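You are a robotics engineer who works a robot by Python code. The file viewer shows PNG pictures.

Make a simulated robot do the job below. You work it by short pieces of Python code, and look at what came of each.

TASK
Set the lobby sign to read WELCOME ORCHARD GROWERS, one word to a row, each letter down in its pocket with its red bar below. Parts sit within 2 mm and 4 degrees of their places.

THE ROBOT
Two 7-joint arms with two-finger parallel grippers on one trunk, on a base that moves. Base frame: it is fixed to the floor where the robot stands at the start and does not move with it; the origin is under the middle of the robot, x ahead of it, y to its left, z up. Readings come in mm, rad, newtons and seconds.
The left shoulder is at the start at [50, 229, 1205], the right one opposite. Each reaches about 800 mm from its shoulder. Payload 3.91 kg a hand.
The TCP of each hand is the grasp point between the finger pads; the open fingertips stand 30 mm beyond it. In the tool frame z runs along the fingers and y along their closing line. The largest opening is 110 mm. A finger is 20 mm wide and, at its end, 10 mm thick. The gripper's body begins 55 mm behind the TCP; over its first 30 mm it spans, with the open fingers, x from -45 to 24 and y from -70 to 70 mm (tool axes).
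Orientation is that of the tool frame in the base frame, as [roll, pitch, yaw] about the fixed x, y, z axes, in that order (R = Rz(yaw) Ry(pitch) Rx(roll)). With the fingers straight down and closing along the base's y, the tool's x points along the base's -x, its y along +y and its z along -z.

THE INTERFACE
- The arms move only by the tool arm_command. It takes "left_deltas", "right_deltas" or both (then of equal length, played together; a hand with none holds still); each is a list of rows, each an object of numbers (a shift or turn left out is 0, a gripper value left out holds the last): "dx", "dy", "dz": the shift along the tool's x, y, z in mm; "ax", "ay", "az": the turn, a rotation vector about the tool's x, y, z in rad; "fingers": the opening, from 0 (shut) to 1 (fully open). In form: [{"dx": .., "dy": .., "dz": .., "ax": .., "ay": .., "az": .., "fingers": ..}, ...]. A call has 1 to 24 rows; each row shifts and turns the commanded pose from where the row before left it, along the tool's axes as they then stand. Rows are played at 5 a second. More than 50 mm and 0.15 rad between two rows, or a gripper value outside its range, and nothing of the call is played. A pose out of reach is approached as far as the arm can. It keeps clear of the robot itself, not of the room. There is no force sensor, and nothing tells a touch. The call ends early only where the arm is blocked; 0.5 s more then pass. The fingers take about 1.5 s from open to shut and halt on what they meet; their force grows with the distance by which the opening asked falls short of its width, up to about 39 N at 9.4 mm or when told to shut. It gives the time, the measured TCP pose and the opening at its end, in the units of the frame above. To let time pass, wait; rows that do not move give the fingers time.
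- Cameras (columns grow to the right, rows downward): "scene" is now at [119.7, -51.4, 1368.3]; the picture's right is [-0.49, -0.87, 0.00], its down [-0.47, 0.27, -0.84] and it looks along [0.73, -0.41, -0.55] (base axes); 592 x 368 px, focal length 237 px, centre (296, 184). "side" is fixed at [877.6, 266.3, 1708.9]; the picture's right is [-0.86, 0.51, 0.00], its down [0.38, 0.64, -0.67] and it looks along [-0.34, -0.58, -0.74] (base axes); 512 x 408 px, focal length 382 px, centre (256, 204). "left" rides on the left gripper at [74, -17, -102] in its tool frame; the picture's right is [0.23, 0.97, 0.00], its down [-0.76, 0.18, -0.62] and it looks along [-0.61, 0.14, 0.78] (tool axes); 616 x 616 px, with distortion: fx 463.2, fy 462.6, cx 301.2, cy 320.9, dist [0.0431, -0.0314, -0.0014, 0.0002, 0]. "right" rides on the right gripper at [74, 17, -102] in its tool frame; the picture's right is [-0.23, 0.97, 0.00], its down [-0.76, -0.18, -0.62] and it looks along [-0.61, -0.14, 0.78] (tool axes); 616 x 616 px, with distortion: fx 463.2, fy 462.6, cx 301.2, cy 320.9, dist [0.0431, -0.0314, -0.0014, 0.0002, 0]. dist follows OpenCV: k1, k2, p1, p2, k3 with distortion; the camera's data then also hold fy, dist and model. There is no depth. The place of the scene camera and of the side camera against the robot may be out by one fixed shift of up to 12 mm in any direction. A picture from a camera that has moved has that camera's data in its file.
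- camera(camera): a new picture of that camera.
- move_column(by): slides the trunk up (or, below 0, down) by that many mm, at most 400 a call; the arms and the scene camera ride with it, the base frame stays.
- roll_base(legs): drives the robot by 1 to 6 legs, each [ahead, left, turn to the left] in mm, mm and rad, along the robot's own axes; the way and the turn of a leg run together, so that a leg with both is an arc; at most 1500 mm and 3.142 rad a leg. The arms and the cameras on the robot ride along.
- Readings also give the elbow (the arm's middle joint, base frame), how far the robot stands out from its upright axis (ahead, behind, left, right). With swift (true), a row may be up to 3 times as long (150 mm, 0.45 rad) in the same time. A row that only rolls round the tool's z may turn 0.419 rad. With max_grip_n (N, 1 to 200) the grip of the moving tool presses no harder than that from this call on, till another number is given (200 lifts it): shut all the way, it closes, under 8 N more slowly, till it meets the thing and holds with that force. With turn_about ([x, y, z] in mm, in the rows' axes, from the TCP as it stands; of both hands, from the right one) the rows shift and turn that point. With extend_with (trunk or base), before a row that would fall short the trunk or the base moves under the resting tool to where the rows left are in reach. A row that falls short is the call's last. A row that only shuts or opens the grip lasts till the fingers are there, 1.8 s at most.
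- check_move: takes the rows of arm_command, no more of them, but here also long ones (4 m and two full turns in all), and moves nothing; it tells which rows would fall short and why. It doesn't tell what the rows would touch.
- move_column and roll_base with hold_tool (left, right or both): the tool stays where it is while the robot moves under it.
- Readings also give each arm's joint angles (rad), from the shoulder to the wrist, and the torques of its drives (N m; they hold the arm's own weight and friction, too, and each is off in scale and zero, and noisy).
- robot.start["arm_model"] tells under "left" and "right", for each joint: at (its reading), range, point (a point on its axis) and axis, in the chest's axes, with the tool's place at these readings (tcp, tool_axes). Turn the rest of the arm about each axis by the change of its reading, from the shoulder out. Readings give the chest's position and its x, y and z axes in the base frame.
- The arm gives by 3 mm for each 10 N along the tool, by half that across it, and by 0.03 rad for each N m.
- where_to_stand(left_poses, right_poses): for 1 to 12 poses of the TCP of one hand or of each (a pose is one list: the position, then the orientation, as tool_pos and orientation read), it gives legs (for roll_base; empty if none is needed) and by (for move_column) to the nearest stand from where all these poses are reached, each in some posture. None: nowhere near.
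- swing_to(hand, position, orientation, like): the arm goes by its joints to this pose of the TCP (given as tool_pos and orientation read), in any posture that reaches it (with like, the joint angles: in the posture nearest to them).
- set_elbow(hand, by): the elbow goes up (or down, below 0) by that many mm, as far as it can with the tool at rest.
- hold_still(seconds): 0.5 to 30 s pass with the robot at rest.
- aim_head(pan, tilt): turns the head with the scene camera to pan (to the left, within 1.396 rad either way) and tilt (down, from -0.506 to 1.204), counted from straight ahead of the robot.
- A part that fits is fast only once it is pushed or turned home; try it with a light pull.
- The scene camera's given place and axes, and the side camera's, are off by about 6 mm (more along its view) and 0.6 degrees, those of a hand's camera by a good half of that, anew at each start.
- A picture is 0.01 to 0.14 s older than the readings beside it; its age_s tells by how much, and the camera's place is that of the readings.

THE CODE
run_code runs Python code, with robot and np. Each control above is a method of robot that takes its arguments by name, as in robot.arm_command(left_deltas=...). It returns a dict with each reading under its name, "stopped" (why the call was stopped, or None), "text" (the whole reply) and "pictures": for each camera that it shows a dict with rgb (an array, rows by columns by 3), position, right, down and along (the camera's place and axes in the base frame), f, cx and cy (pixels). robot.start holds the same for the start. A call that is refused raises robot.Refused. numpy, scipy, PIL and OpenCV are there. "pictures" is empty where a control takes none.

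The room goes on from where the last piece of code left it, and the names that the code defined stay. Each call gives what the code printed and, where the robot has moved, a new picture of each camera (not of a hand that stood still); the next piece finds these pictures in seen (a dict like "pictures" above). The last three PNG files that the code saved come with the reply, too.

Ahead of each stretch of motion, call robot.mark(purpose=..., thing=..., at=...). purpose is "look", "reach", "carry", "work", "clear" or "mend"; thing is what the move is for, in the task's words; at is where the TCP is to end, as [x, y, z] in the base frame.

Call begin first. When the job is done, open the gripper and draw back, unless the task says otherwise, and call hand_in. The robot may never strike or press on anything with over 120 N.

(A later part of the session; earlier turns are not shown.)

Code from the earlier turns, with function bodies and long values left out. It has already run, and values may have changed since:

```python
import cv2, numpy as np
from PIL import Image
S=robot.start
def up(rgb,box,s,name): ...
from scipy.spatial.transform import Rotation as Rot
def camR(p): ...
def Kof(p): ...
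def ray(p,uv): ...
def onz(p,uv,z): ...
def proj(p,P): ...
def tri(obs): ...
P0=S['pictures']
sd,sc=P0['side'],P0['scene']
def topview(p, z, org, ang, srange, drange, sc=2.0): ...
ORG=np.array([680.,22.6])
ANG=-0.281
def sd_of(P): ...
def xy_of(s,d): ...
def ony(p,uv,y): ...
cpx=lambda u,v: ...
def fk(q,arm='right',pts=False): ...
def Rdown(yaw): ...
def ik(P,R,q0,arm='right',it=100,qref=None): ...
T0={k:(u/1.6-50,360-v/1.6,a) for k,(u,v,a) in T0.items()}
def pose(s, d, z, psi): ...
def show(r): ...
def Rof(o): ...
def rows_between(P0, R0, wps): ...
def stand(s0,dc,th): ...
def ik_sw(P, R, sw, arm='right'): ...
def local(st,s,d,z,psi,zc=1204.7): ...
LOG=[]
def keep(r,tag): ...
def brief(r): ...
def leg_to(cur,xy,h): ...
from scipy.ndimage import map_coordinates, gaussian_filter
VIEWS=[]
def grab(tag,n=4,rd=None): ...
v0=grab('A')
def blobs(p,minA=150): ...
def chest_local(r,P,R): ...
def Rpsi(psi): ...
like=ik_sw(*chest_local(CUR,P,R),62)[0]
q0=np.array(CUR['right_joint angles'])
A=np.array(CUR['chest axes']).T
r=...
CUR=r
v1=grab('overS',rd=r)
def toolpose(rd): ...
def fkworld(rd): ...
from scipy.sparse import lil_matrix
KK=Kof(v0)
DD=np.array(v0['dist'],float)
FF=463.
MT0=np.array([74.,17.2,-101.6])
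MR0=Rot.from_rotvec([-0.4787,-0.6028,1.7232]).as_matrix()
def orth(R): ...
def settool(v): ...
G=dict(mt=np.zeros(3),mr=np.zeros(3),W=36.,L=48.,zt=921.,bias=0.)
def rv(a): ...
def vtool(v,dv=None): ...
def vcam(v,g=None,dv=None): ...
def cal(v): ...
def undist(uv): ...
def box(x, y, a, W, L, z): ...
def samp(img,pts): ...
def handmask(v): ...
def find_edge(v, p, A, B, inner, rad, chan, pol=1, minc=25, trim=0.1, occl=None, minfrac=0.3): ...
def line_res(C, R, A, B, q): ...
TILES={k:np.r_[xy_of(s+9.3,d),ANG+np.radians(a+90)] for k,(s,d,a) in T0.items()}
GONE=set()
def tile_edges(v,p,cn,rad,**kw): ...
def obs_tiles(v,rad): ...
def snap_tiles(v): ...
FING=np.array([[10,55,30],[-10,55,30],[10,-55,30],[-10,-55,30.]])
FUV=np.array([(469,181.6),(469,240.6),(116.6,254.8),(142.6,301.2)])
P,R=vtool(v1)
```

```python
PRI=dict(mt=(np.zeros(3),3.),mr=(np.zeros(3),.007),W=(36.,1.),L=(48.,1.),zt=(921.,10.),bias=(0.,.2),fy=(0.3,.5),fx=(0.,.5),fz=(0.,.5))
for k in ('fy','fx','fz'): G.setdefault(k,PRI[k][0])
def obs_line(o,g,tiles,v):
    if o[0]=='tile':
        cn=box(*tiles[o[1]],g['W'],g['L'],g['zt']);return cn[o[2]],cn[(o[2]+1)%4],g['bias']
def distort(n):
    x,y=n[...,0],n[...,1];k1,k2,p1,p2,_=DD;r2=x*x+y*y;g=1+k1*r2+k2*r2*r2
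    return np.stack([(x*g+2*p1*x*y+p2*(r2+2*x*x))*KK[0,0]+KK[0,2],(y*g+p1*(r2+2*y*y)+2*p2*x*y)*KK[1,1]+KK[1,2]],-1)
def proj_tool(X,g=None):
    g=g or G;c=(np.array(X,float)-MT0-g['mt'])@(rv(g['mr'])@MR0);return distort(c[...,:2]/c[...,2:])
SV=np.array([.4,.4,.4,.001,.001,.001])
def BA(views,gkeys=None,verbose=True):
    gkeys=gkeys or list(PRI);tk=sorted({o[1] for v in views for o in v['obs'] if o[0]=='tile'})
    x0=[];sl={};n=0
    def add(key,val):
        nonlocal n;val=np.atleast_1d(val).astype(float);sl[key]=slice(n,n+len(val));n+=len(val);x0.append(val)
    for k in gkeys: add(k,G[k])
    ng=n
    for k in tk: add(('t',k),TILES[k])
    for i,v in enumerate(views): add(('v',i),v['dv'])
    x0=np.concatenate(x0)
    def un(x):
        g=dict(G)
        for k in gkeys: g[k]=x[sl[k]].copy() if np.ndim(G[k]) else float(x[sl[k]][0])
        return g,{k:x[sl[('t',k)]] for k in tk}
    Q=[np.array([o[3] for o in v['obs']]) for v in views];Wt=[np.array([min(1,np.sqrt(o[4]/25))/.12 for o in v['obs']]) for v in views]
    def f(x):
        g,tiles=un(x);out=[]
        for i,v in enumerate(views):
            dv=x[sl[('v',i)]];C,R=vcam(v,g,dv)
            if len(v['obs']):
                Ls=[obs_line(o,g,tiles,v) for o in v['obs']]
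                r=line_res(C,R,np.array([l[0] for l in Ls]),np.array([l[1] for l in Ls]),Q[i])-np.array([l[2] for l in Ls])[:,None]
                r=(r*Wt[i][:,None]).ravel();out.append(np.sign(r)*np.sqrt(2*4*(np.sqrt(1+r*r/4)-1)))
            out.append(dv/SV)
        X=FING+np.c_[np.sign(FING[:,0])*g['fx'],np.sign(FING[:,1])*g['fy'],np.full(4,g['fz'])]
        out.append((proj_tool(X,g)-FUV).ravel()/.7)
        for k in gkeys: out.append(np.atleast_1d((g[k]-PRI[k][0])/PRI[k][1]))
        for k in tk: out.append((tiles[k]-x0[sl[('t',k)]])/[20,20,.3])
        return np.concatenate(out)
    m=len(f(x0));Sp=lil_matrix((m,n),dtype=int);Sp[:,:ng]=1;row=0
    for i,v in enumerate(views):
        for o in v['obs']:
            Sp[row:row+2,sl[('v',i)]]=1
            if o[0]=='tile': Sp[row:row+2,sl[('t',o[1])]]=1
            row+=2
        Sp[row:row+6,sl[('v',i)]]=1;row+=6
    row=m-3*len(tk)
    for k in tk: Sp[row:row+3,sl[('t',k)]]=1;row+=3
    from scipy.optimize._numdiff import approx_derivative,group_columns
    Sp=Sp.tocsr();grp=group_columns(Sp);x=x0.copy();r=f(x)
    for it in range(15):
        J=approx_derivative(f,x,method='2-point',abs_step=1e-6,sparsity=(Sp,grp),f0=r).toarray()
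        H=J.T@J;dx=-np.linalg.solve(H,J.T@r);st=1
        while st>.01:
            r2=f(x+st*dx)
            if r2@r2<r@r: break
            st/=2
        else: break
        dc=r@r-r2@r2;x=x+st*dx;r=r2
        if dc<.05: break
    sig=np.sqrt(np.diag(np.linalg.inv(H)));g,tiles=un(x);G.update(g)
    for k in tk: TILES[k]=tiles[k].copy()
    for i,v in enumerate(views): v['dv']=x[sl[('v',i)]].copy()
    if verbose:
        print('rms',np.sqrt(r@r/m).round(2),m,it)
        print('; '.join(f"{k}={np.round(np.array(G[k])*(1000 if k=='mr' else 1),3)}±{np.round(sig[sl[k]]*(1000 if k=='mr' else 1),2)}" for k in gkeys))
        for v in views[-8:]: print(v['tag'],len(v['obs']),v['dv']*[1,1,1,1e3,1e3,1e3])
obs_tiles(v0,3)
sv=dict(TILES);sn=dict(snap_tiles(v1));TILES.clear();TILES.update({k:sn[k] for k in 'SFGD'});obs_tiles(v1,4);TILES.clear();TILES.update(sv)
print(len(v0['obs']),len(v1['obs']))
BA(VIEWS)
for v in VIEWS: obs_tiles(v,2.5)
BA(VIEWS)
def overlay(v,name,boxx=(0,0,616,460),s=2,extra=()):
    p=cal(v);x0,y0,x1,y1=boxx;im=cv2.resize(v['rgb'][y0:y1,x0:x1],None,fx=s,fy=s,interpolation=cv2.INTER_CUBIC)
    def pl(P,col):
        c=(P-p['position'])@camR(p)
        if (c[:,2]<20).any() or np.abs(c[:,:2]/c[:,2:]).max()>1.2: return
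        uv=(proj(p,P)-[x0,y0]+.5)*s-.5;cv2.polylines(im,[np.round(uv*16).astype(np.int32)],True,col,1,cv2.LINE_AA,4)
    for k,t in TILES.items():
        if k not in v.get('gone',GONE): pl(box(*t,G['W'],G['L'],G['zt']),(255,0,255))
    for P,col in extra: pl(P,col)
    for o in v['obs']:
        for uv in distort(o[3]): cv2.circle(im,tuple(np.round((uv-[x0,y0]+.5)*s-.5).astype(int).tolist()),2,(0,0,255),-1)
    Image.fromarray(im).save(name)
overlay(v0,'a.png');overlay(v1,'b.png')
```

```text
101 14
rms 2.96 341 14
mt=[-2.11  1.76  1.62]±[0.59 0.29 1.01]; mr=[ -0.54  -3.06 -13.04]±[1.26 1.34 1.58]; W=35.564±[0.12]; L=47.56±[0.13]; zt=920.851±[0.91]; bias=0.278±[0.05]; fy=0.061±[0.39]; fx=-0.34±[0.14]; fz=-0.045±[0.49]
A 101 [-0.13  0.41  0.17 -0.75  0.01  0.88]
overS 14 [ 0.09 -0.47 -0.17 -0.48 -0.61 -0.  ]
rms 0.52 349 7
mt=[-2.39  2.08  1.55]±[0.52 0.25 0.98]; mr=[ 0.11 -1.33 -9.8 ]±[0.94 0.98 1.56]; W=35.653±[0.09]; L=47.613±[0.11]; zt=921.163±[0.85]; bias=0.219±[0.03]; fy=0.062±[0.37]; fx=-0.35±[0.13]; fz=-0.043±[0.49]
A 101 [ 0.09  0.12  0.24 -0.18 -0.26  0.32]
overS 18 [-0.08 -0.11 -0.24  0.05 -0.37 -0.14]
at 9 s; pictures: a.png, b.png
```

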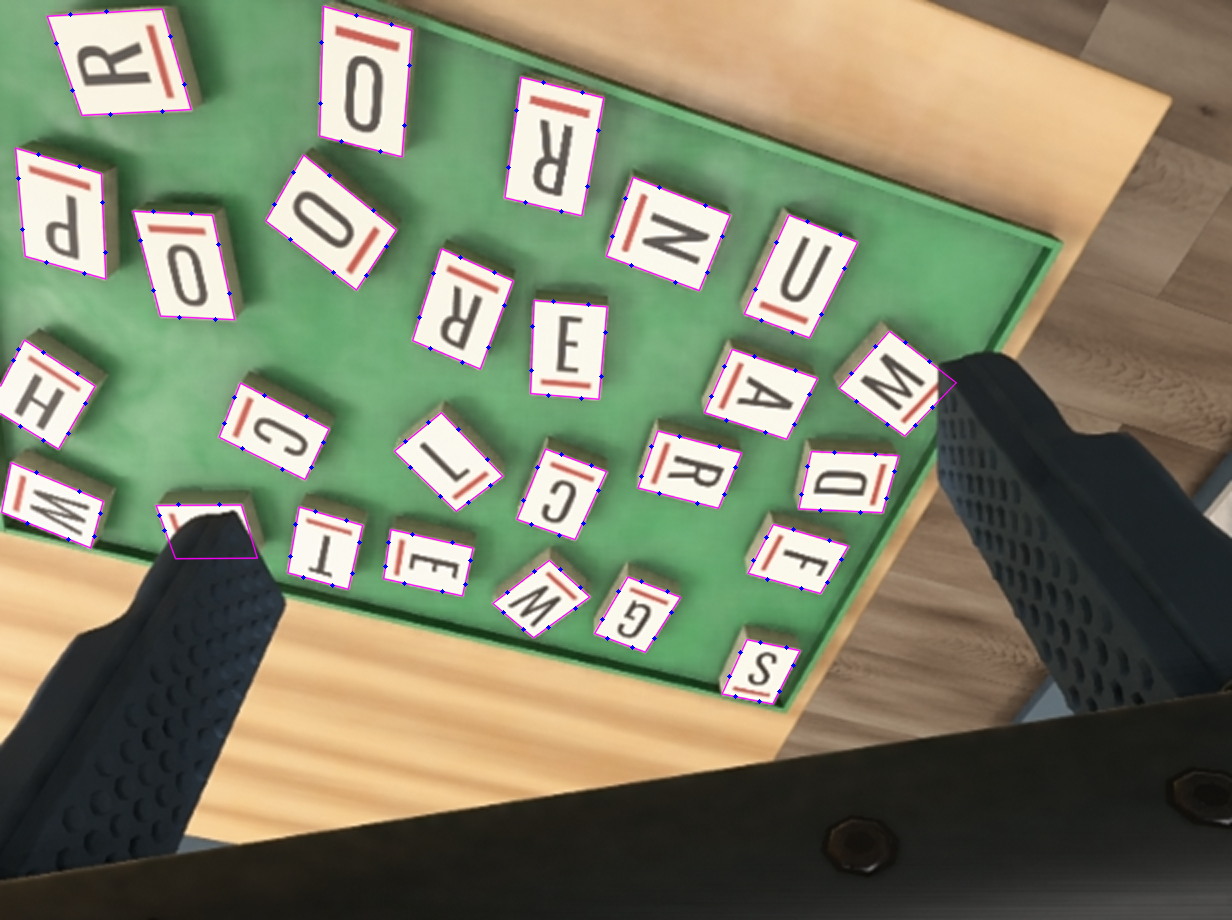

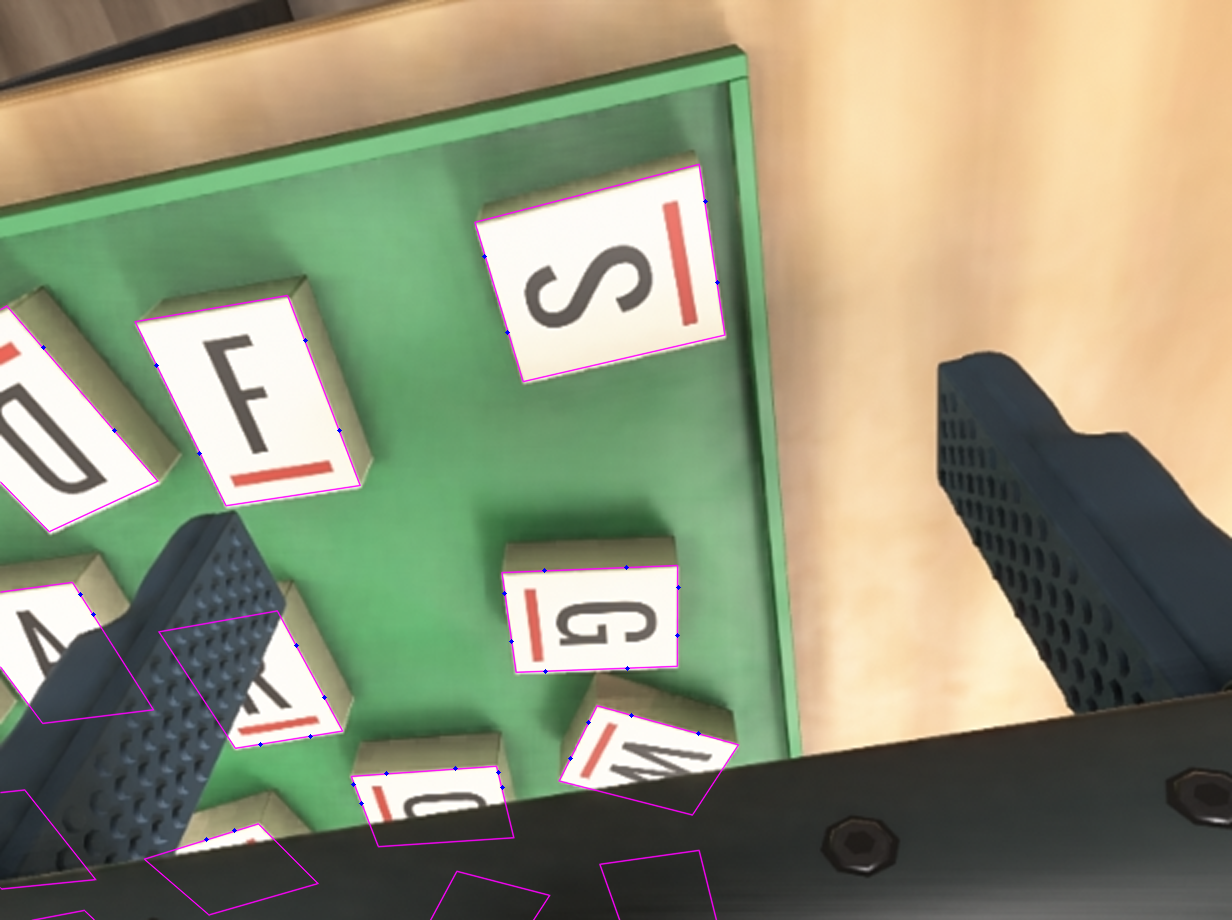

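```python
p=cal(v1);cn=box(*TILES['S'],G['W'],G['L'],G['zt']);ch=v1['img'][...,2]*.6+v1['img'][...,0]*.4
for j in range(4):
    A_,B_=cn[j],cn[(j+1)%4];print(j,find_edge(v1,p,A_,B_,cn.mean(0),2.5,ch))
    pts=proj(p,A_+(B_-A_)*np.linspace(.2,.8,5)[:,None]);d=pts[-1]-pts[0];d/=np.linalg.norm(d);nn=np.array([d[1],-d[0]])
    print(samp(handmask(v1),pts));print(samp(ch,pts[:,None]+np.arange(-5,6)[None,:,None]*nn).round())
a=robot.camera(camera='right')['pictures']['right']['rgb'];b=robot.camera(camera='right')['pictures']['right']['rgb']
print(a.mean((0,1)),b.mean((0,1)),np.abs(a.astype(int)-b).mean())
Image.fromarray(np.hstack([a,b])).save('a.png')
```

```text
0 (array([[ 0.12, -0.37],
       [ 0.11, -0.46]]), 57)
[0. 0. 0. 0. 0.]
[[ 83.  91.  95.  97. 117. 173. 226. 238. 240. 240. 240.]
 [ 94.  98. 100. 101. 119. 181. 235. 241. 243. 244. 244.]
 [107. 111. 112. 113. 129. 193. 242. 246. 248. 248. 248.]
 [111. 112. 112. 110. 127. 208. 245. 247. 249. 249. 250.]
 [110. 110. 108. 108. 125. 199. 243. 248. 250. 250. 250.]]
1 (array([[ 0.04, -0.49],
       [-0.07, -0.46]]), 60)
[0. 0. 0. 0. 0.]
[[ 98. 106. 114. 124. 133. 142. 176. 220. 241. 247. 250.]
 [101. 109. 117. 123. 127. 135. 167. 228. 242. 247. 249.]
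 [104. 114. 121. 128. 134. 143. 172. 218. 242. 246. 248.]
 [100. 107. 116. 123. 127. 138. 164. 218. 242. 247. 249.]
 [ 96. 100. 106. 113. 121. 133. 167. 219. 242. 247. 248.]]
2 (array([[-0.12, -0.4 ],
       [-0.1 , -0.32]]), 55)
[0. 0. 0. 0. 0.]
[[101.  98.  96.  94. 113. 187. 244. 247. 249. 249. 249.]
 [ 99.  96.  94.  93. 114. 205. 245. 248. 248. 249. 249.]
 [ 98.  96.  93.  91. 119. 196. 239. 246. 247. 247. 247.]
 [ 99.  98.  97.  95. 112. 181. 237. 241. 243. 244. 244.]
 [ 96.  96.  96.  97. 122. 186. 228. 237. 238. 238. 239.]]
3 (array([[-0.03, -0.29],
       [ 0.07, -0.31]]), 60)
[0. 0. 0. 0. 0.]
[[101. 101. 101. 116. 176. 228. 230. 230. 231. 232. 233.]
 [103. 102.  99. 114. 187. 229. 230. 230. 230. 231. 231.]
 [ 99. 100.  99. 118. 190. 229. 231. 231. 230. 230. 231.]
 [103. 102. 100. 119. 184. 226. 229. 229. 229. 230. 231.]
 [105. 104. 103. 126. 199. 230. 230. 230. 231. 231. 232.]]
[125.87 130.78 108.24] [120.82 124.55 102.66] 5.6434755720470005
at 9 s; pictures: a.png
```

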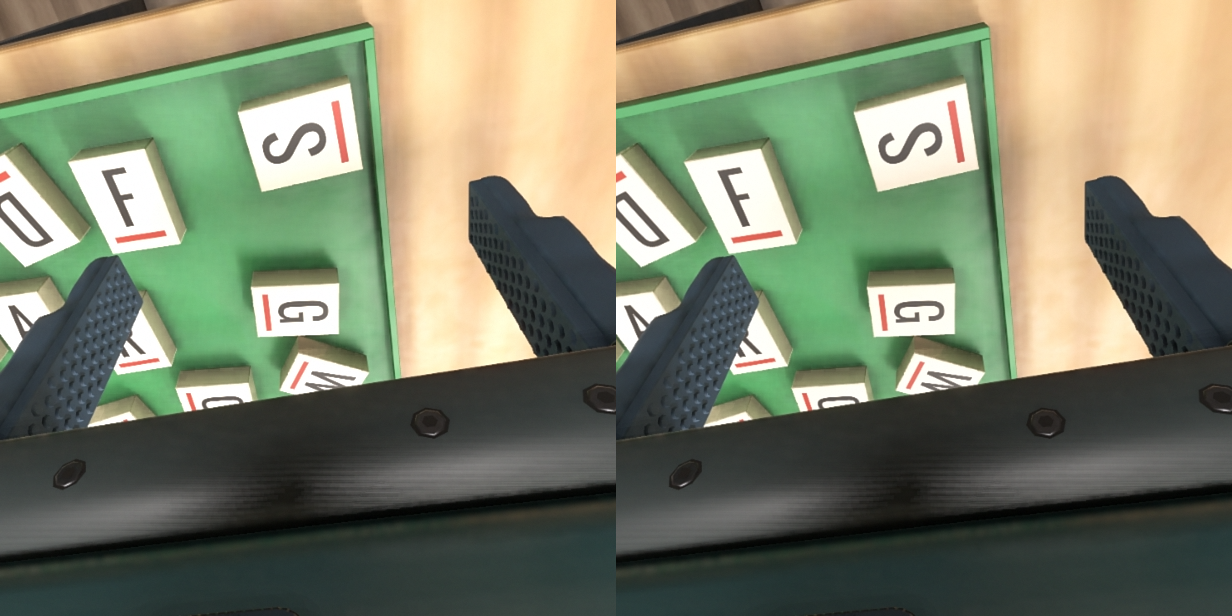

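```python
for i in range(2):
    for v in VIEWS: obs_tiles(v,3)
    BA(VIEWS,verbose=i)
p1=cal(v1);p0=cal(v0)
def zfit(p,xy,uv):
    zs=np.arange(860,960,.1);e=np.linalg.norm(proj(p,np.c_[np.tile(xy,(len(zs),1)),zs])-uv,axis=1);return zs[e.argmin()].round(1),e.min().round(2)
def nearest_corner(p,k,uv):
    cn=box(*TILES[k],G['W'],G['L'],G['zt']-18);return cn[np.linalg.norm(proj(p,cn)-uv,axis=1).argmin(),:2]
for k,uv in [('G',(252.6,271.6)),('G',(337,268.3)),('F',(153,137.5)),('F',(186,230)),('R1',(176,349.3)),('A',(49,276.8)),('D',(90,227.5))]:
    print(k,zfit(p1,nearest_corner(p1,k,uv),np.array(uv)))
up(v0['rgb'],(350,300,420,370),12,'a.png');up(v0['rgb'],(490,90,560,160),12,'b.png')
```

```text
rms 0.49 353 0
mt=[-1.87  2.22  0.99]±[0.51 0.26 0.97]; mr=[ 0.14 -2.5  -9.3 ]±[0.96 0.97 1.56]; W=35.744±[0.09]; L=47.712±[0.1]; zt=921.672±[0.85]; bias=0.187±[0.03]; fy=0.332±[0.36]; fx=-0.297±[0.13]; fz=-0.026±[0.49]
A 100 [ 0.02  0.04  0.07 -0.74  0.12 -0.1 ]
overS 21 [-0.02 -0.04 -0.07 -0.55 -0.72  0.17]
G (np.float64(906.4), np.float64(0.25))
G (np.float64(906.6), np.float64(0.39))
F (np.float64(906.0), np.float64(0.68))
F (np.float64(907.3), np.float64(0.58))
R1 (np.float64(906.7), np.float64(0.24))
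A (np.float64(906.5), np.float64(1.24))
D (np.float64(906.7), np.float64(0.15))
at 9 s; pictures: a.png, b.png
```

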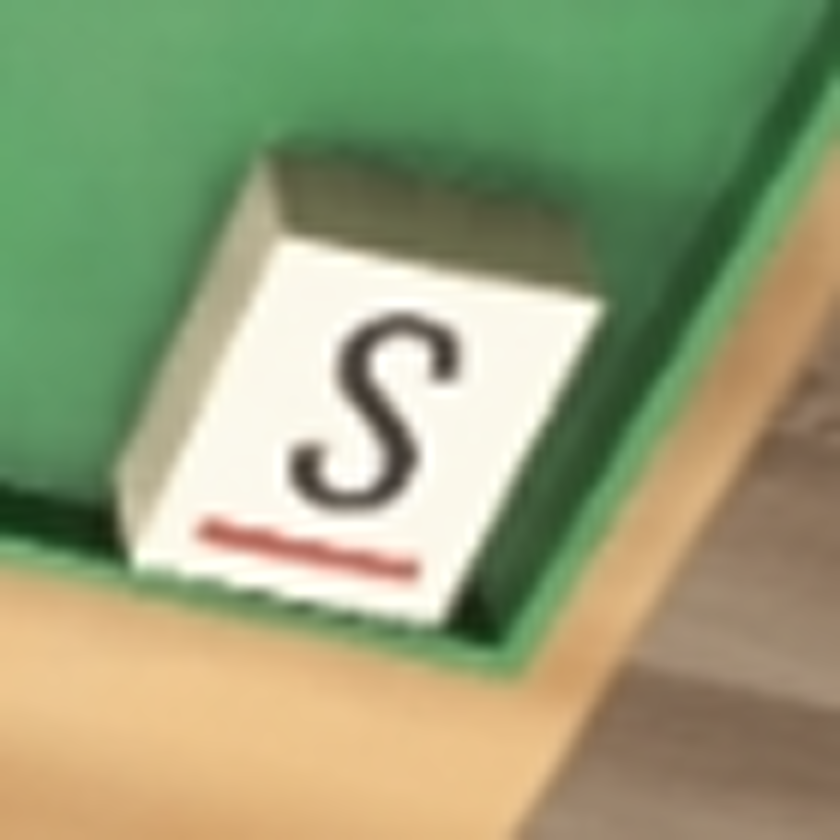

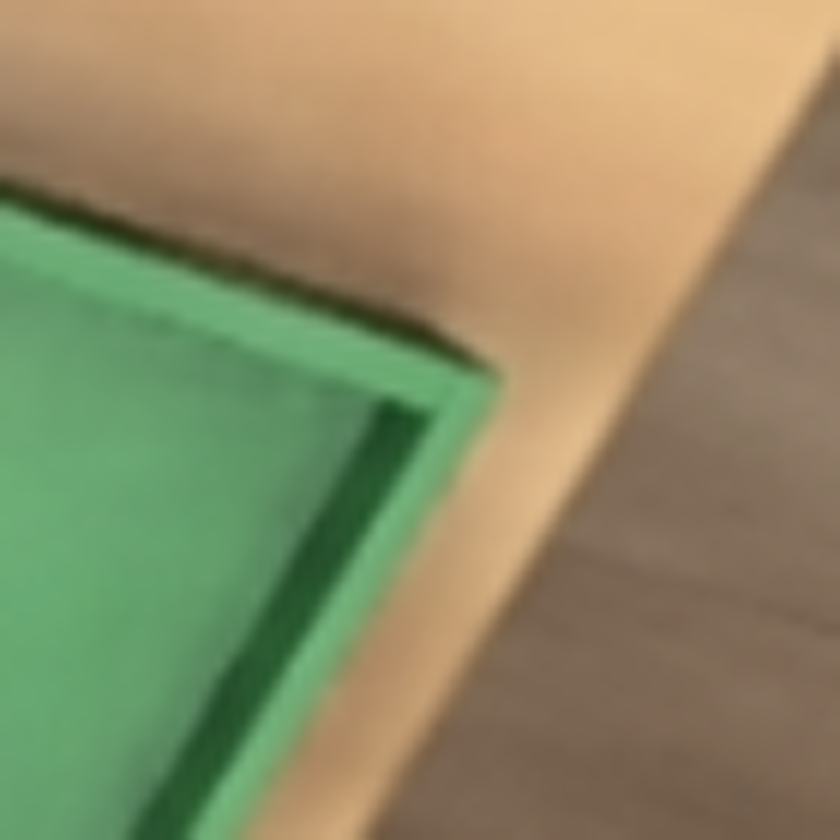

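```python
for a,b in [((391.2,353.5),(364,40)),((393,356.2),(372.6,26.4))]:
    X,e=tri([(p0,a),(p1,b)]);print(X,sd_of(X),e)
zr=X[2]
print('near-left outer, inner',sd_of(onz(p0,[(490+503/12-.5,90+378/12-.5),(490+433/12-.5,90+413/12-.5)],zr)))
print('inner wall foot',zfit(p0,onz(p0,(490+433/12-.5,90+413/12-.5),zr)[0,:2],np.array((490+382/12-.5,90+397/12-.5))))
print('outer wall foot',zfit(p1,X[:2],np.array((220+738/5-.4,10+59/5-.4))))
def grabo(c,n=8):
    ps=[robot.camera(camera=c)['pictures'][c] for i in range(n)];p=dict(ps[-1]);p['img']=np.mean([q['rgb'].astype('f4') for q in ps],0);p['rgb']=(p['img']+.5).astype('u1');return p
def align_fixed(p,keys):
    # centroids of the tile tops -> camera correction
    im=p['img'];ch=im[...,2];X=[];U=[]
    for k in keys:
        cn=box(*TILES[k],G['W'],G['L'],G['zt']);X.append(cn)
    X=np.array(X);q=dict(p)
    def mk(x):
        q=dict(p);q['position']=np.array(p['position'])+x[:3];R=rv(x[3:])@orth(camR(p));q['right'],q['down'],q['along']=R.T;return q
    t=np.linspace(.15,.85,5)[None,None,:,None]
    def ring(e):
        C=np.array([box(*TILES[k],G['W']+2*e,G['L']+2*e,G['zt']) for k in keys]);return (C[:,:,None]+(np.roll(C,-1,1)-C)[:,:,None]*t).reshape(-1,3)
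    from scipy.optimize import minimize
    x=np.zeros(6)
    for e,sg in ((4,2.5),(3,1.),(2,.3)):
        g=gaussian_filter(ch,sg);I,O=ring(-e),ring(e)
        def f(y):
            x=y*[1,1,1,1e-3,1e-3,1e-3];q=mk(x);return -(samp(g,proj(q,I))-samp(g,proj(q,O))).mean()+0.02*((y/[10,10,10,8,8,8])**2).sum()
        if e==4:
            c=[np.r_[a,b,0,0,0,0] for a in range(-24,25,4) for b in range(-24,25,4)];y=min(c,key=f)
        y=minimize(f,y,method='Powell').x
    print(y,f(y));return mk(y*[1,1,1,1e-3,1e-3,1e-3]),y
sdn=grabo('side')
sd0=dict(sd);sd0['img']=sd['rgb'].astype('f4');sc0=dict(sc);sc0['img']=sc['rgb'].astype('f4')
sdc,ysd=align_fixed(sd0,list(TILES));scc,ysc=align_fixed(sc0,[k for k in TILES if k not in 'SF'])
for n,a,b in [('sign nl',(110+783/7,90+587/7),(150+808/4,130+272/4)),('sign fl',(110+138/7,90+680/7),(150+710/4,130+117/4)),('sign fr',(110+140/7,90+170/7),(150+1043/4,130+84/4)),('sign nr',(110+675/7,90+103/7),(150+1229/4,130+220/4))]:
    X,e=tri([(sdc,np.array(a)-.4),(scc,np.array(b)-.4)]);print(n,X,sd_of(X),e)
up(sdn['rgb'],(125,120,205,195),14,'a.png');up(sc['rgb'],(385,148,460,200),14,'b.png')
```

```text
[978.89 -70.46 913.12] [  6.52 312.97] [array([-0.1,  0. ]), array([-0.2, -0.2])]
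[983.53 -67.54 913.58] [  2.43 316.62] [array([-0.1,  0.1]), array([-0.4, -0.4])]
near-left outer, inner [[ 3.46 -2.29]
 [ 7.19  1.57]]
inner wall foot (np.float64(905.2), np.float64(1.59))
outer wall foot (np.float64(898.1), np.float64(0.75))
[-0.85 -3.   -8.59 -1.65 -0.34  0.97] -150.14142437068003
[-5.32 -6.35 -6.04  4.16  3.35  3.31] -88.6514791708827
sign nl [ 545.21 -499.04  921.79] [538.56  15.16] [array([0.1, 0.3]), array([ 0.2, -0.3])]
sign fl [ 797.41 -586.47  920.64] [552.62 281.71] [array([0.1, 0.2]), array([ 0.1, -0.1])]
sign fr [ 681.88 -939.58  920.17] [923.92 268.64] [array([-0.1, -0.4]), array([-0.2,  0.3])]
sign nr [ 426.78 -852.89  921.35] [911.37  -0.5 ] [array([-0. , -0.2]), array([-0.1,  0.1])]
at 9 s; pictures: a.png, b.png
```

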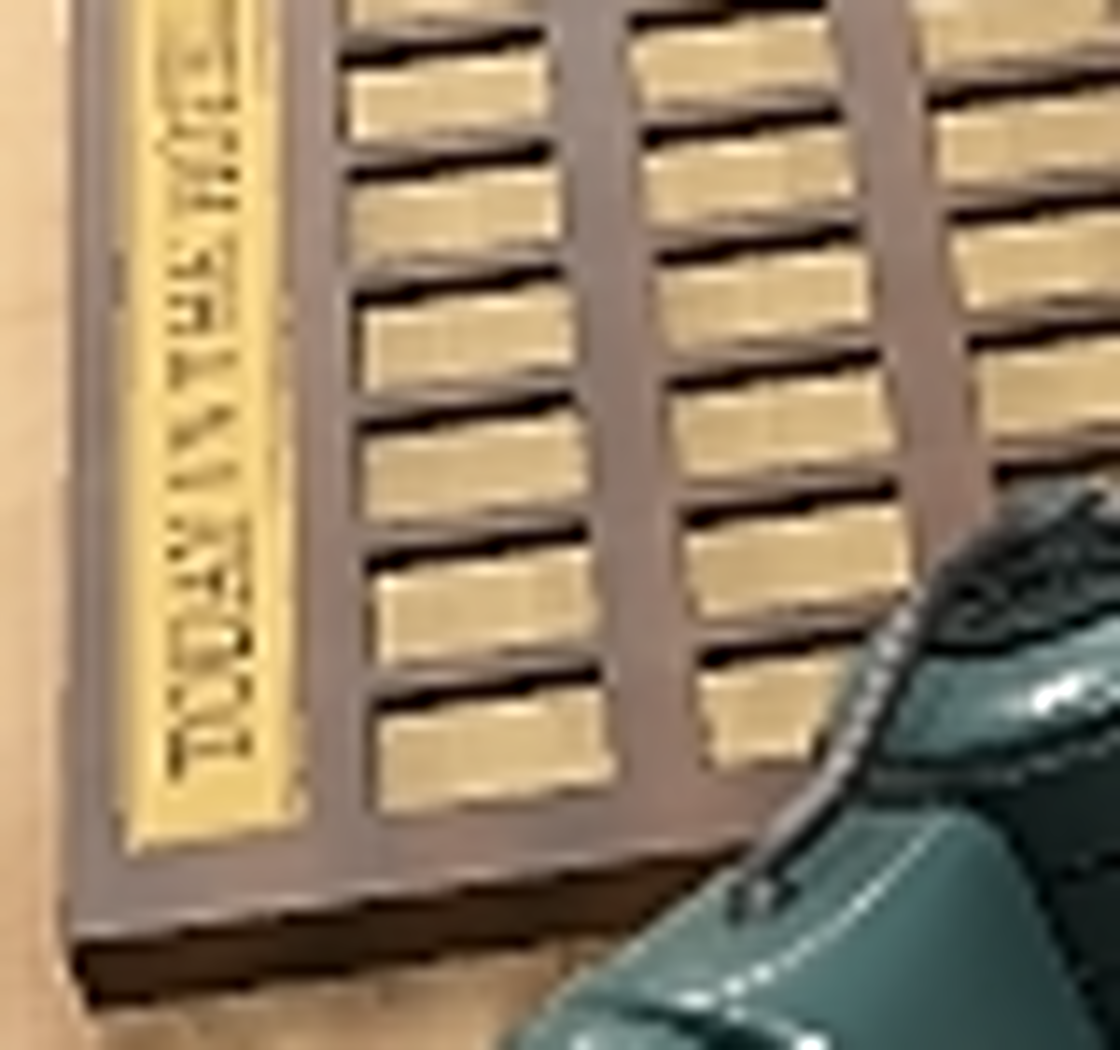

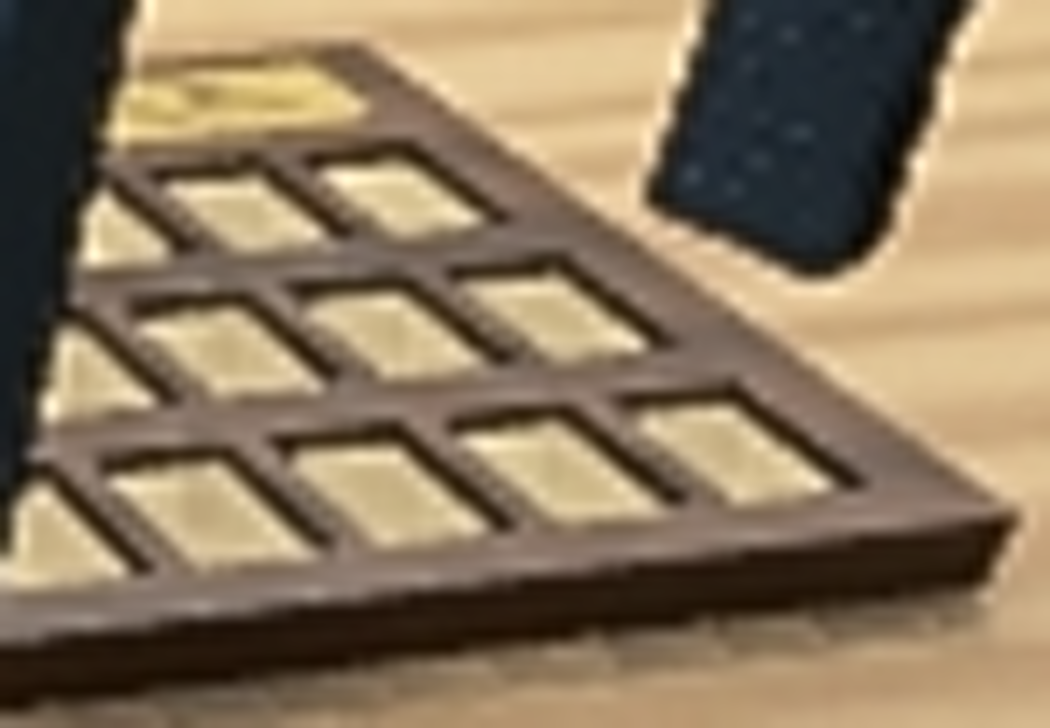

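```python
def yaw_of(R): return np.arctan2(-R[1,0],-R[0,0])
def wrap(a): return (a+np.pi)%(2*np.pi)-np.pi
CMD=[np.r_[xy_of(45,276),1030.],Rpsi(272)]
def play(wps,tag,check=True,**kw):
    global CUR
    rows=rows_between(CMD[0],CMD[1],wps)
    assert len(rows)<=24,len(rows)
    if check:
        c=robot.check_move(right_deltas=rows)
        if 'every row is in reach' not in c['text']: raise RuntimeError(c['text'])
    r=keep(robot.arm_command(right_deltas=rows,**kw),tag);CUR=r
    CMD[0],CMD[1]=np.array(wps[-1][0],float),wps[-1][1];LOG[-1]['cmd']=(CMD[0].copy(),CMD[1].copy())
    P,R=toolpose(r);P2,R2=fkworld(r)
    print(tag,len(rows),'rows; stopped',r['stopped'],'t',r['time_s'],'w',r['right_width'],'read-cmd',P-CMD[0],'fk-cmd',P2-CMD[0],Rot.from_matrix(R@CMD[1].T).as_rotvec()*1000,'q',np.array(r['right_joint angles']),'elbow z',r['right_elbow'][2],'chest',r['chest position'])
    if r['stopped']: raise RuntimeError(r['text'])
    return r
def ease(n,ramp=2.):
    k=np.arange(n)+.5;w=np.minimum(1,np.minimum(k+.3,n-k)/(ramp+.3));return np.cumsum(w)/w.sum()
def straight(P,R,n,f=None,ramp=2.):
    a=Rot.from_matrix(R@CMD[1].T).as_rotvec()
    return [(CMD[0]+(np.array(P)-CMD[0])*u,rv(a*u)@CMD[1],f) for u in ease(n,ramp)]
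def look(tag,n=3):
    v=grab(tag,n,rd=CUR);settool(v);v['gone']=set(GONE);v['cmd']=(CMD[0].copy(),CMD[1].copy());return v
def grasp_yaw(k,near):  # tool yaw with the fingers at the tile's two ends
    a=TILES[k][2]+np.pi/2;return near+(a-near+np.pi/2)%np.pi-np.pi/2
OPEN=57/110;GRIP=41/110;DEPTH=6.
t=TILES['S'];yw=grasp_yaw('S',yaw_of(CMD[1]));print(sd_of(t),np.degrees(yw-ANG))
robot.mark(purpose='reach',thing='letter S',at=[t[0],t[1],G['zt']+30-DEPTH])
play(straight(np.r_[t[:2],G['zt']+42],Rdown(yw),5,OPEN),'hoverS')
v=look('hoverS');obs_tiles(v,5);BA(VIEWS,verbose=False);obs_tiles(v,3);BA(VIEWS)
P,R=vtool(v);print('tile in tool',R.T@(np.r_[TILES['S'][:2],G['zt']]-P),np.degrees(grasp_yaw('S',yw)-yaw_of(R)),'true-cmd',P-CMD[0])
overlay(v,'a.png')
```

```text
[ 37.9  281.87] -87.48756600704347
hoverS 5 rows; stopped None t 10.3 w 57.3 read-cmd [0.09 0.38 1.33] fk-cmd [-0.    1.06  1.54] [ 1.11  0.34 -3.65] q [ 1.17  0.5  -1.04  0.92 -2.05  1.6  -0.78] elbow z 1151.9 chest [287.4, 43.3, 1257.2]
rms 0.95 373 1
mt=[-2.16  1.93  1.37]±[0.46 0.24 0.91]; mr=[-1.18 -2.17 -9.56]±[0.88 0.93 1.47]; W=35.745±[0.08]; L=47.728±[0.09]; zt=921.249±[0.81]; bias=0.183±[0.03]; fy=0.141±[0.33]; fx=-0.33±[0.13]; fz=-0.04±[0.49]
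A 100 [ 0.11  0.02  0.18 -1.6  -0.13  0.18]
overS 21 [ 0.22  0.45  0.02 -0.86 -0.54  0.9 ]
hoverS 7 [-0.33 -0.47 -0.2   0.1  -1.11 -1.09]
tile in tool [-0.99 -0.19 42.5 ] 0.058876728035319716 true-cmd [0.59 1.12 0.08]
at 10 s; pictures: scene, right, side, a.png
```

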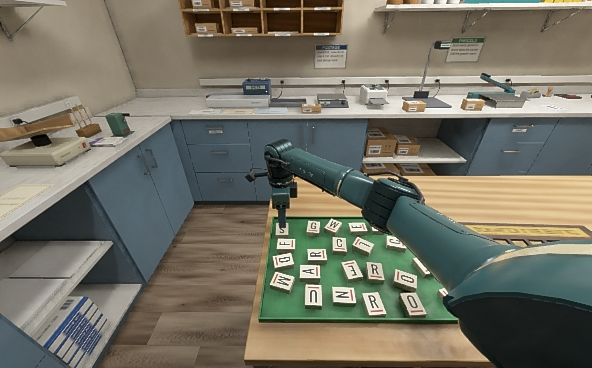

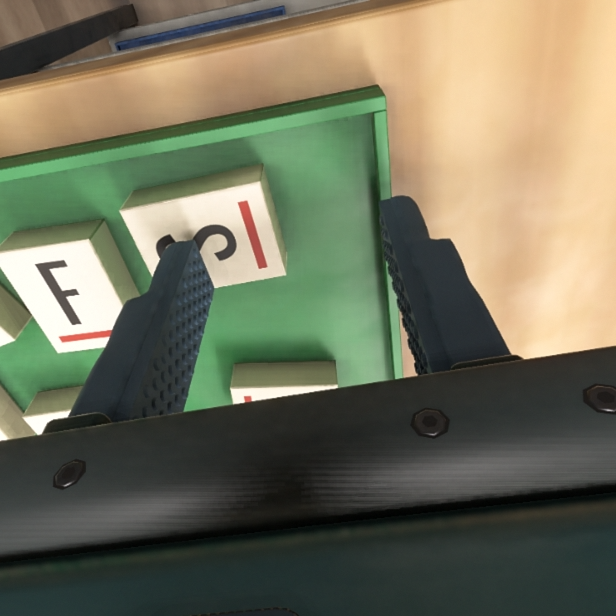

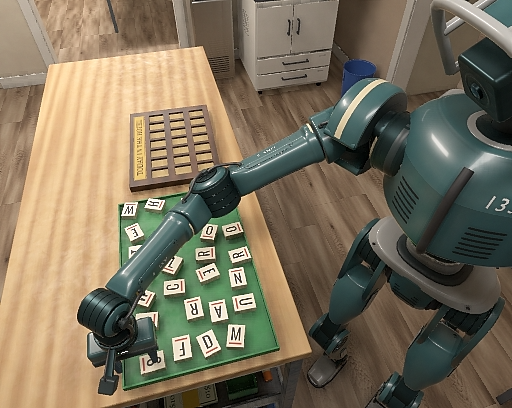

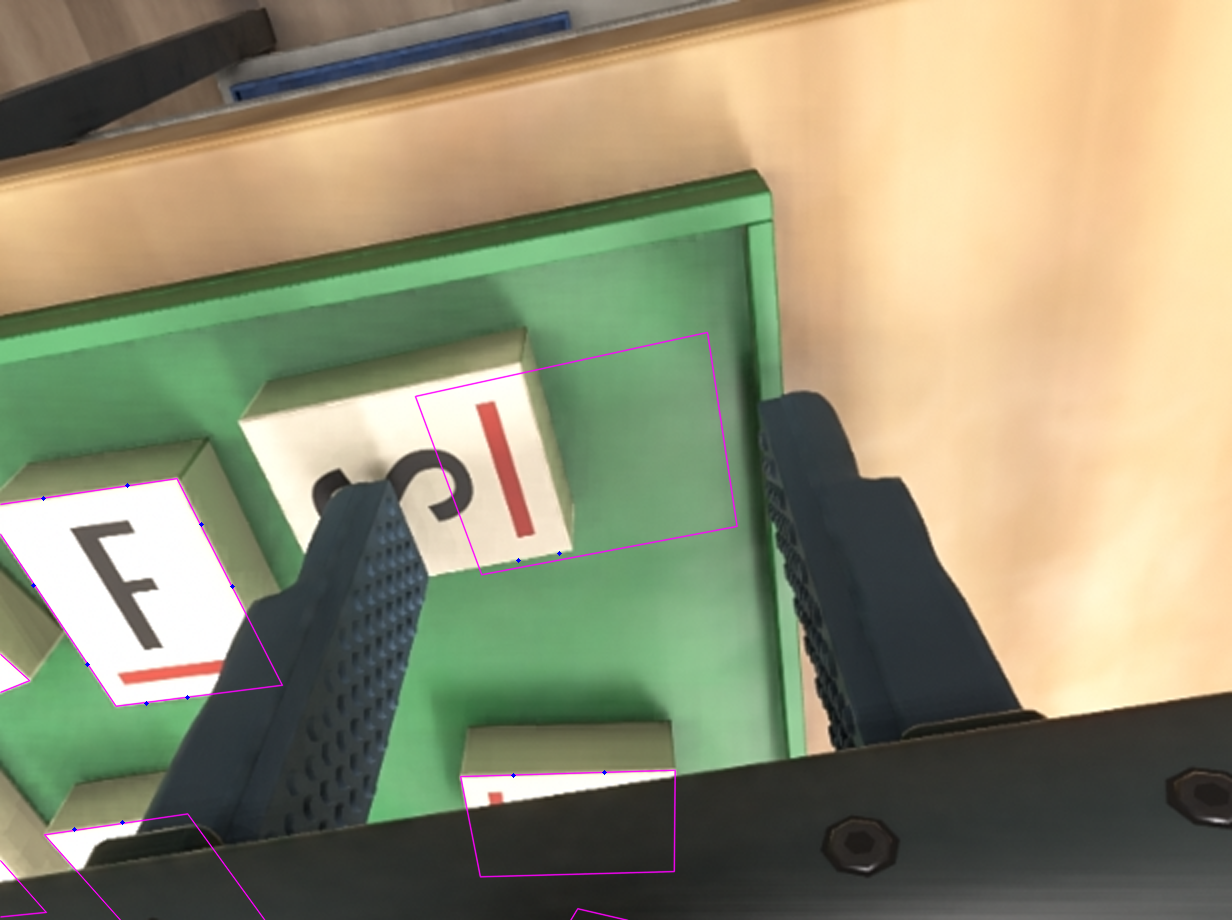

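```python
for vv in VIEWS[:2]: vv['obs']=[(o[0],'S_old',*o[2:]) if o[1]=='S' else o for o in vv['obs']]
TILES['S_old']=TILES['S'].copy();GONE.add('S_old');v['gone'].add('S_old')
for vv in VIEWS[:2]: vv['gone']={'S'}
def refind(v,k,rng=45,arng=.6):
    # search the tile's outline near its last place
    p=cal(v);ch=gaussian_filter(v['img'][...,2]*.6+v['img'][...,0]*.4,1.5);m=handmask(v);t0=TILES[k].copy()
    tt=np.linspace(.1,.9,7)[None,:,None]
    def ring(e,a):
        C=box(0,0,a,G['W']+2*e,G['L']+2*e,0);return (C[:,None]+(np.roll(C,-1,0)-C)[:,None]*tt).reshape(-1,3)
    best=(-1e9,None)
    for step,rg,astep,arg,e in ((2.,rng,.06,arng,1.6),(.5,2.5,.015,.06,.9)):
        gx,gy=np.meshgrid(*[np.arange(-rg,rg+.01,step)]*2);C=np.c_[gx.ravel()+t0[0],gy.ravel()+t0[1],np.full(gx.size,G['zt'])];best=(-1e9,None)
        for a in t0[2]+np.arange(-arg,arg+1e-6,astep):
            val=[]
            for ee in (-e,e):
                c=(C[:,None]+ring(ee,a)[None]-p['position'])@camR(p);uv=distort(c[...,:2]/c[...,2:]);val.append((samp(ch,uv),samp(m,uv)))
            s=(np.clip(val[0][0]-val[1][0],-80,80)*(val[0][1]<.5)*(val[1][1]<.5)).mean(1);i=s.argmax()
            if s[i]>best[0]: best=(s[i],np.r_[C[i,:2],a])
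        t0=best[1]
    return best
s,t=refind(v,'S');print(s,sd_of(t),np.degrees(t[2]-ANG));TILES['S']=t
obs_tiles(v,4);BA(VIEWS,verbose=False);obs_tiles(v,3);BA(VIEWS)
print(sd_of(TILES['S']),sd_of(TILES['S_old']),np.degrees(TILES['S'][2]-TILES['S_old'][2]))
cn=box(*TILES['S'],G['W'],G['L'],G['zt']);overlay(v,'a.png',(60,130,420,330),4,[(cn-[0,0,15],(0,255,255))])
sdn=grabo('side');q=dict(sdc);q['rgb']=sdn['rgb'];Image.fromarray(topview(q,921,ORG,ANG,(-50,950),(-100,360),1.5)).save('b.png')
```

```text
65.71429 [ 36.84 252.08] 182.34028252587242
rms 0.51 382 0
mt=[-2.14  1.99  1.48]±[0.46 0.24 0.91]; mr=[-0.67 -2.57 -9.7 ]±[0.84 0.87 1.47]; W=35.797±[0.08]; L=47.754±[0.09]; zt=921.329±[0.8]; bias=0.159±[0.03]; fy=0.117±[0.33]; fx=-0.333±[0.13]; fz=-0.04±[0.49]
A 100 [ 0.09  0.06  0.16 -1.35  0.27 -0.35]
overS 21 [ 0.23  0.24  0.09 -0.17 -0.77 -0.01]
hoverS 10 [-0.32 -0.31 -0.25 -0.83 -0.45  0.43]
[ 36.86 251.93] [ 37.82 282.01] -0.5822881334831761
at 10 s; pictures: a.png, b.png
```

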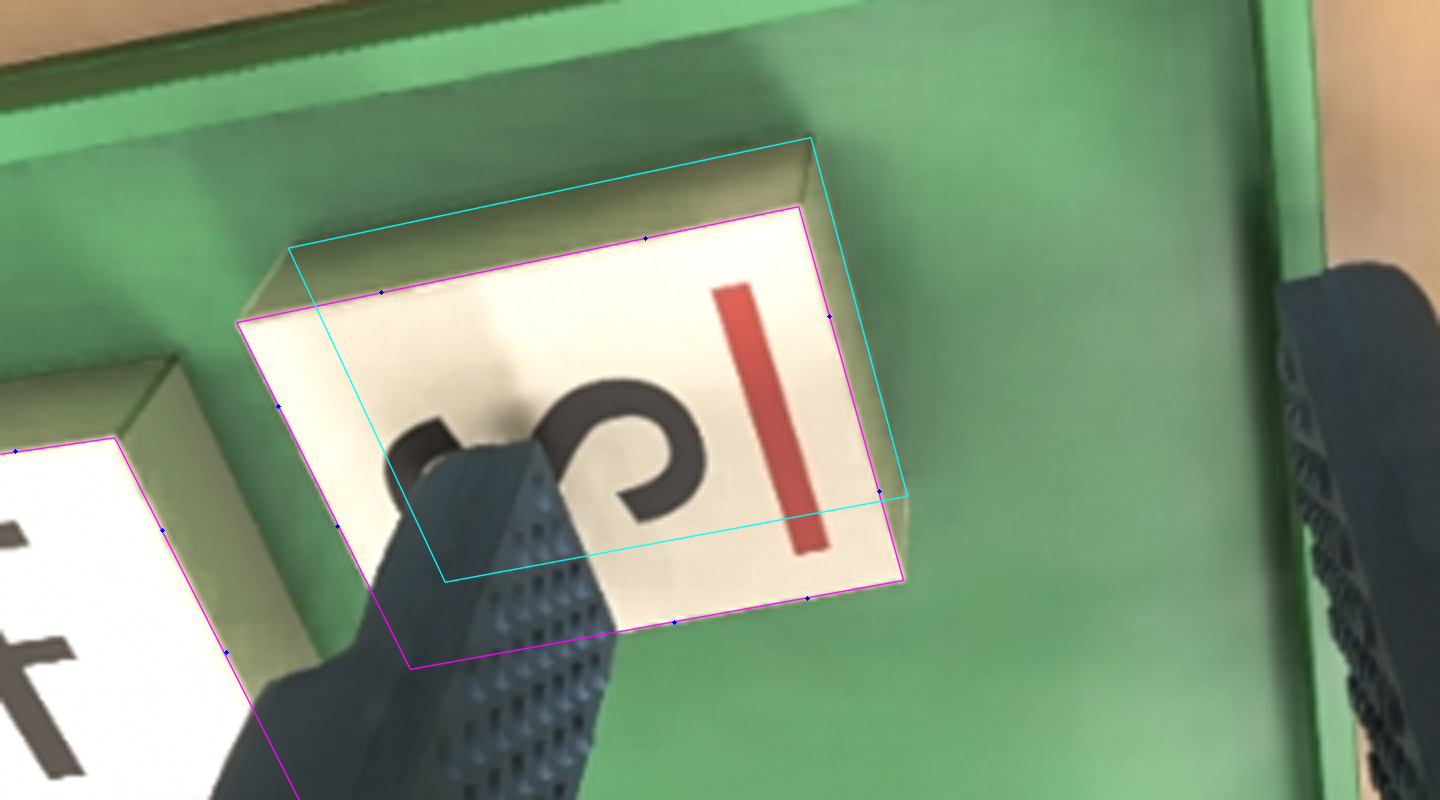

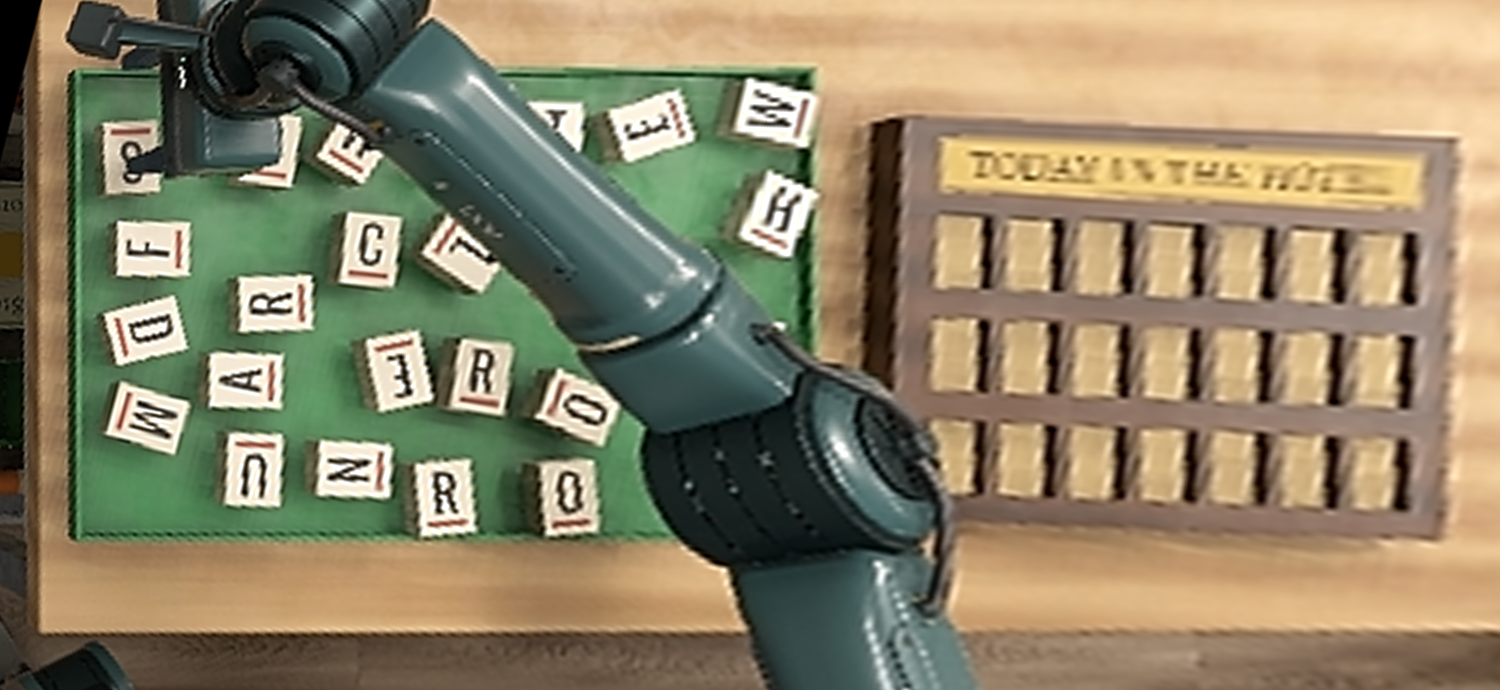

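```python
def pdist(A,B):
    A=A[:,:2];B=B[:,:2];sep=-1e9
    for Pq,Qq in ((A,B),(B,A)):
        for j in range(4):
            e=Pq[(j+1)%4]-Pq[j];n=np.array([e[1],-e[0]])/np.linalg.norm(e);sep=max(sep,((Qq-Pq[j])@n).min())
    if sep<0: return sep
    d=1e9
    for Pq,Qq in ((A,B),(B,A)):
        for j in range(4):
            e=Pq[(j+1)%4]-Pq[j];t=np.clip((Qq-Pq[j])@e/(e@e),0,1);d=min(d,np.linalg.norm(Qq-Pq[j]-t[:,None]*e,axis=1).min())
    return d
def room(k,op=57,gone=None):
    gone=GONE if gone is None else gone;t=TILES[k];u=np.array([np.cos(t[2]),np.sin(t[2])]);out=[]
    for sg in (1,-1):
        F=box(*(t[:2]+sg*u*(op/2+5)),t[2],20,10,0)
        out.append(min((round(float(pdist(F,box(*TILES[j],G['W'],G['L'],0))),1),j) for j in TILES if j!=k and j not in gone))
    return out
for k in TILES:
    if k not in GONE and k not in 'FTPUN': print(k,sd_of(TILES[k]).round(),round(np.degrees(wrap(TILES[k][2]-ANG))),room(k))
```

```text
S [ 37. 252.] -178 [(0.4, 'F'), (67.3, 'F')]
G [129. 261.] -8 [(31.7, 'W1'), (35.4, 'W1')]
W1 [189. 267.] -31 [(24.1, 'E1'), (10.5, 'C1')]
E1 [260. 261.] 92 [(8.3, 'W1'), (1.7, 'T')]
E2 [384. 277.] 108 [(7.1, 'T'), (17.2, 'W2')]
W2 [467. 286.] 77 [(19.6, 'E2'), (33.7, 'H')]
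H [468. 218.] -25 [(8.5, 'W2'), (32.8, 'P')]
C1 [196. 194.] -5 [(4.5, 'W1'), (19.1, 'E3')]
L [260. 193.] -124 [(29.8, 'C2'), (7.2, 'C1')]
C2 [353. 203.] 75 [(23.1, 'T'), (32.1, 'O2')]
R1 [133. 158.] 91 [(21.4, 'F'), (5.6, 'C1')]
D [ 47. 140.] -76 [(14.4, 'A'), (19.9, 'M')]
A [113. 107.] 88 [(5.7, 'M'), (24.5, 'R1')]
M [48. 81.] -107 [(9.9, 'A'), (17.8, 'D')]
E3 [215. 113.] -168 [(10.2, 'N'), (16.0, 'C1')]
R2 [270. 110.] -7 [(16.2, 'L'), (18.0, 'R3')]
O1 [335.  89.] -113 [(19.9, 'O3'), (9.6, 'R2')]
O2 [399. 128.] 15 [(18.2, 'C2'), (17.5, 'P')]
R3 [246.  28.] 5 [(20.0, 'R2'), (41.7, 'N')]
O3 [328.  28.] 4 [(1.6, 'O1'), (55.1, 'R3')]
R4 [426.  51.] -70 [(24.1, 'P'), (39.6, 'O1')]
at 10 s; pictures: none, as the robot has not moved
```

```python
def err_of(v):
    P,R=vtool(v);return P-v['cmd'][0],wrap(yaw_of(R)-yaw_of(v['cmd'][1]))
t=TILES['S'];u=np.array([np.cos(t[2]),np.sin(t[2])]);e,ey=err_of(v);print(e,ey)
yw=grasp_yaw('S',yaw_of(CMD[1]))-ey;Pg=np.r_[t[:2]-2*u,G['zt']+30-DEPTH]-e;Rg=Rdown(yw)
robot.mark(purpose='reach',thing='letter S',at=Pg.tolist())
Ph=np.r_[Pg[:2],CMD[0][2]]
w=[(CMD[0]+(Ph-CMD[0])*a+[0,0,dz],Rg,None) for a,dz in ((.4,0),(.85,-.5),(1,-3))]+[(Pg+[0,0,dz],Rg,None) for dz in (9,3,0)]+[(Pg,Rg,None),(Pg,Rg,GRIP)]
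play(w,'gripS')
v=look('gripS')
up(v['rgb'],(140,130,460,350),4,'a.png')
```

```text
[0.6  1.28 0.03] -0.0025106291213843335
gripS 8 rows; stopped None t 12.8 w 47.2 read-cmd [ 0.13  1.85 -1.2 ] fk-cmd [-0.64  0.1   0.51] [-0.58  1.79 -0.09] q [ 1.09  0.55 -1.05  1.08 -2.05  1.59 -0.67] elbow z 1137.7 chest [287.4, 43.3, 1257.2]
at 13 s; pictures: scene, right, side, a.png
```

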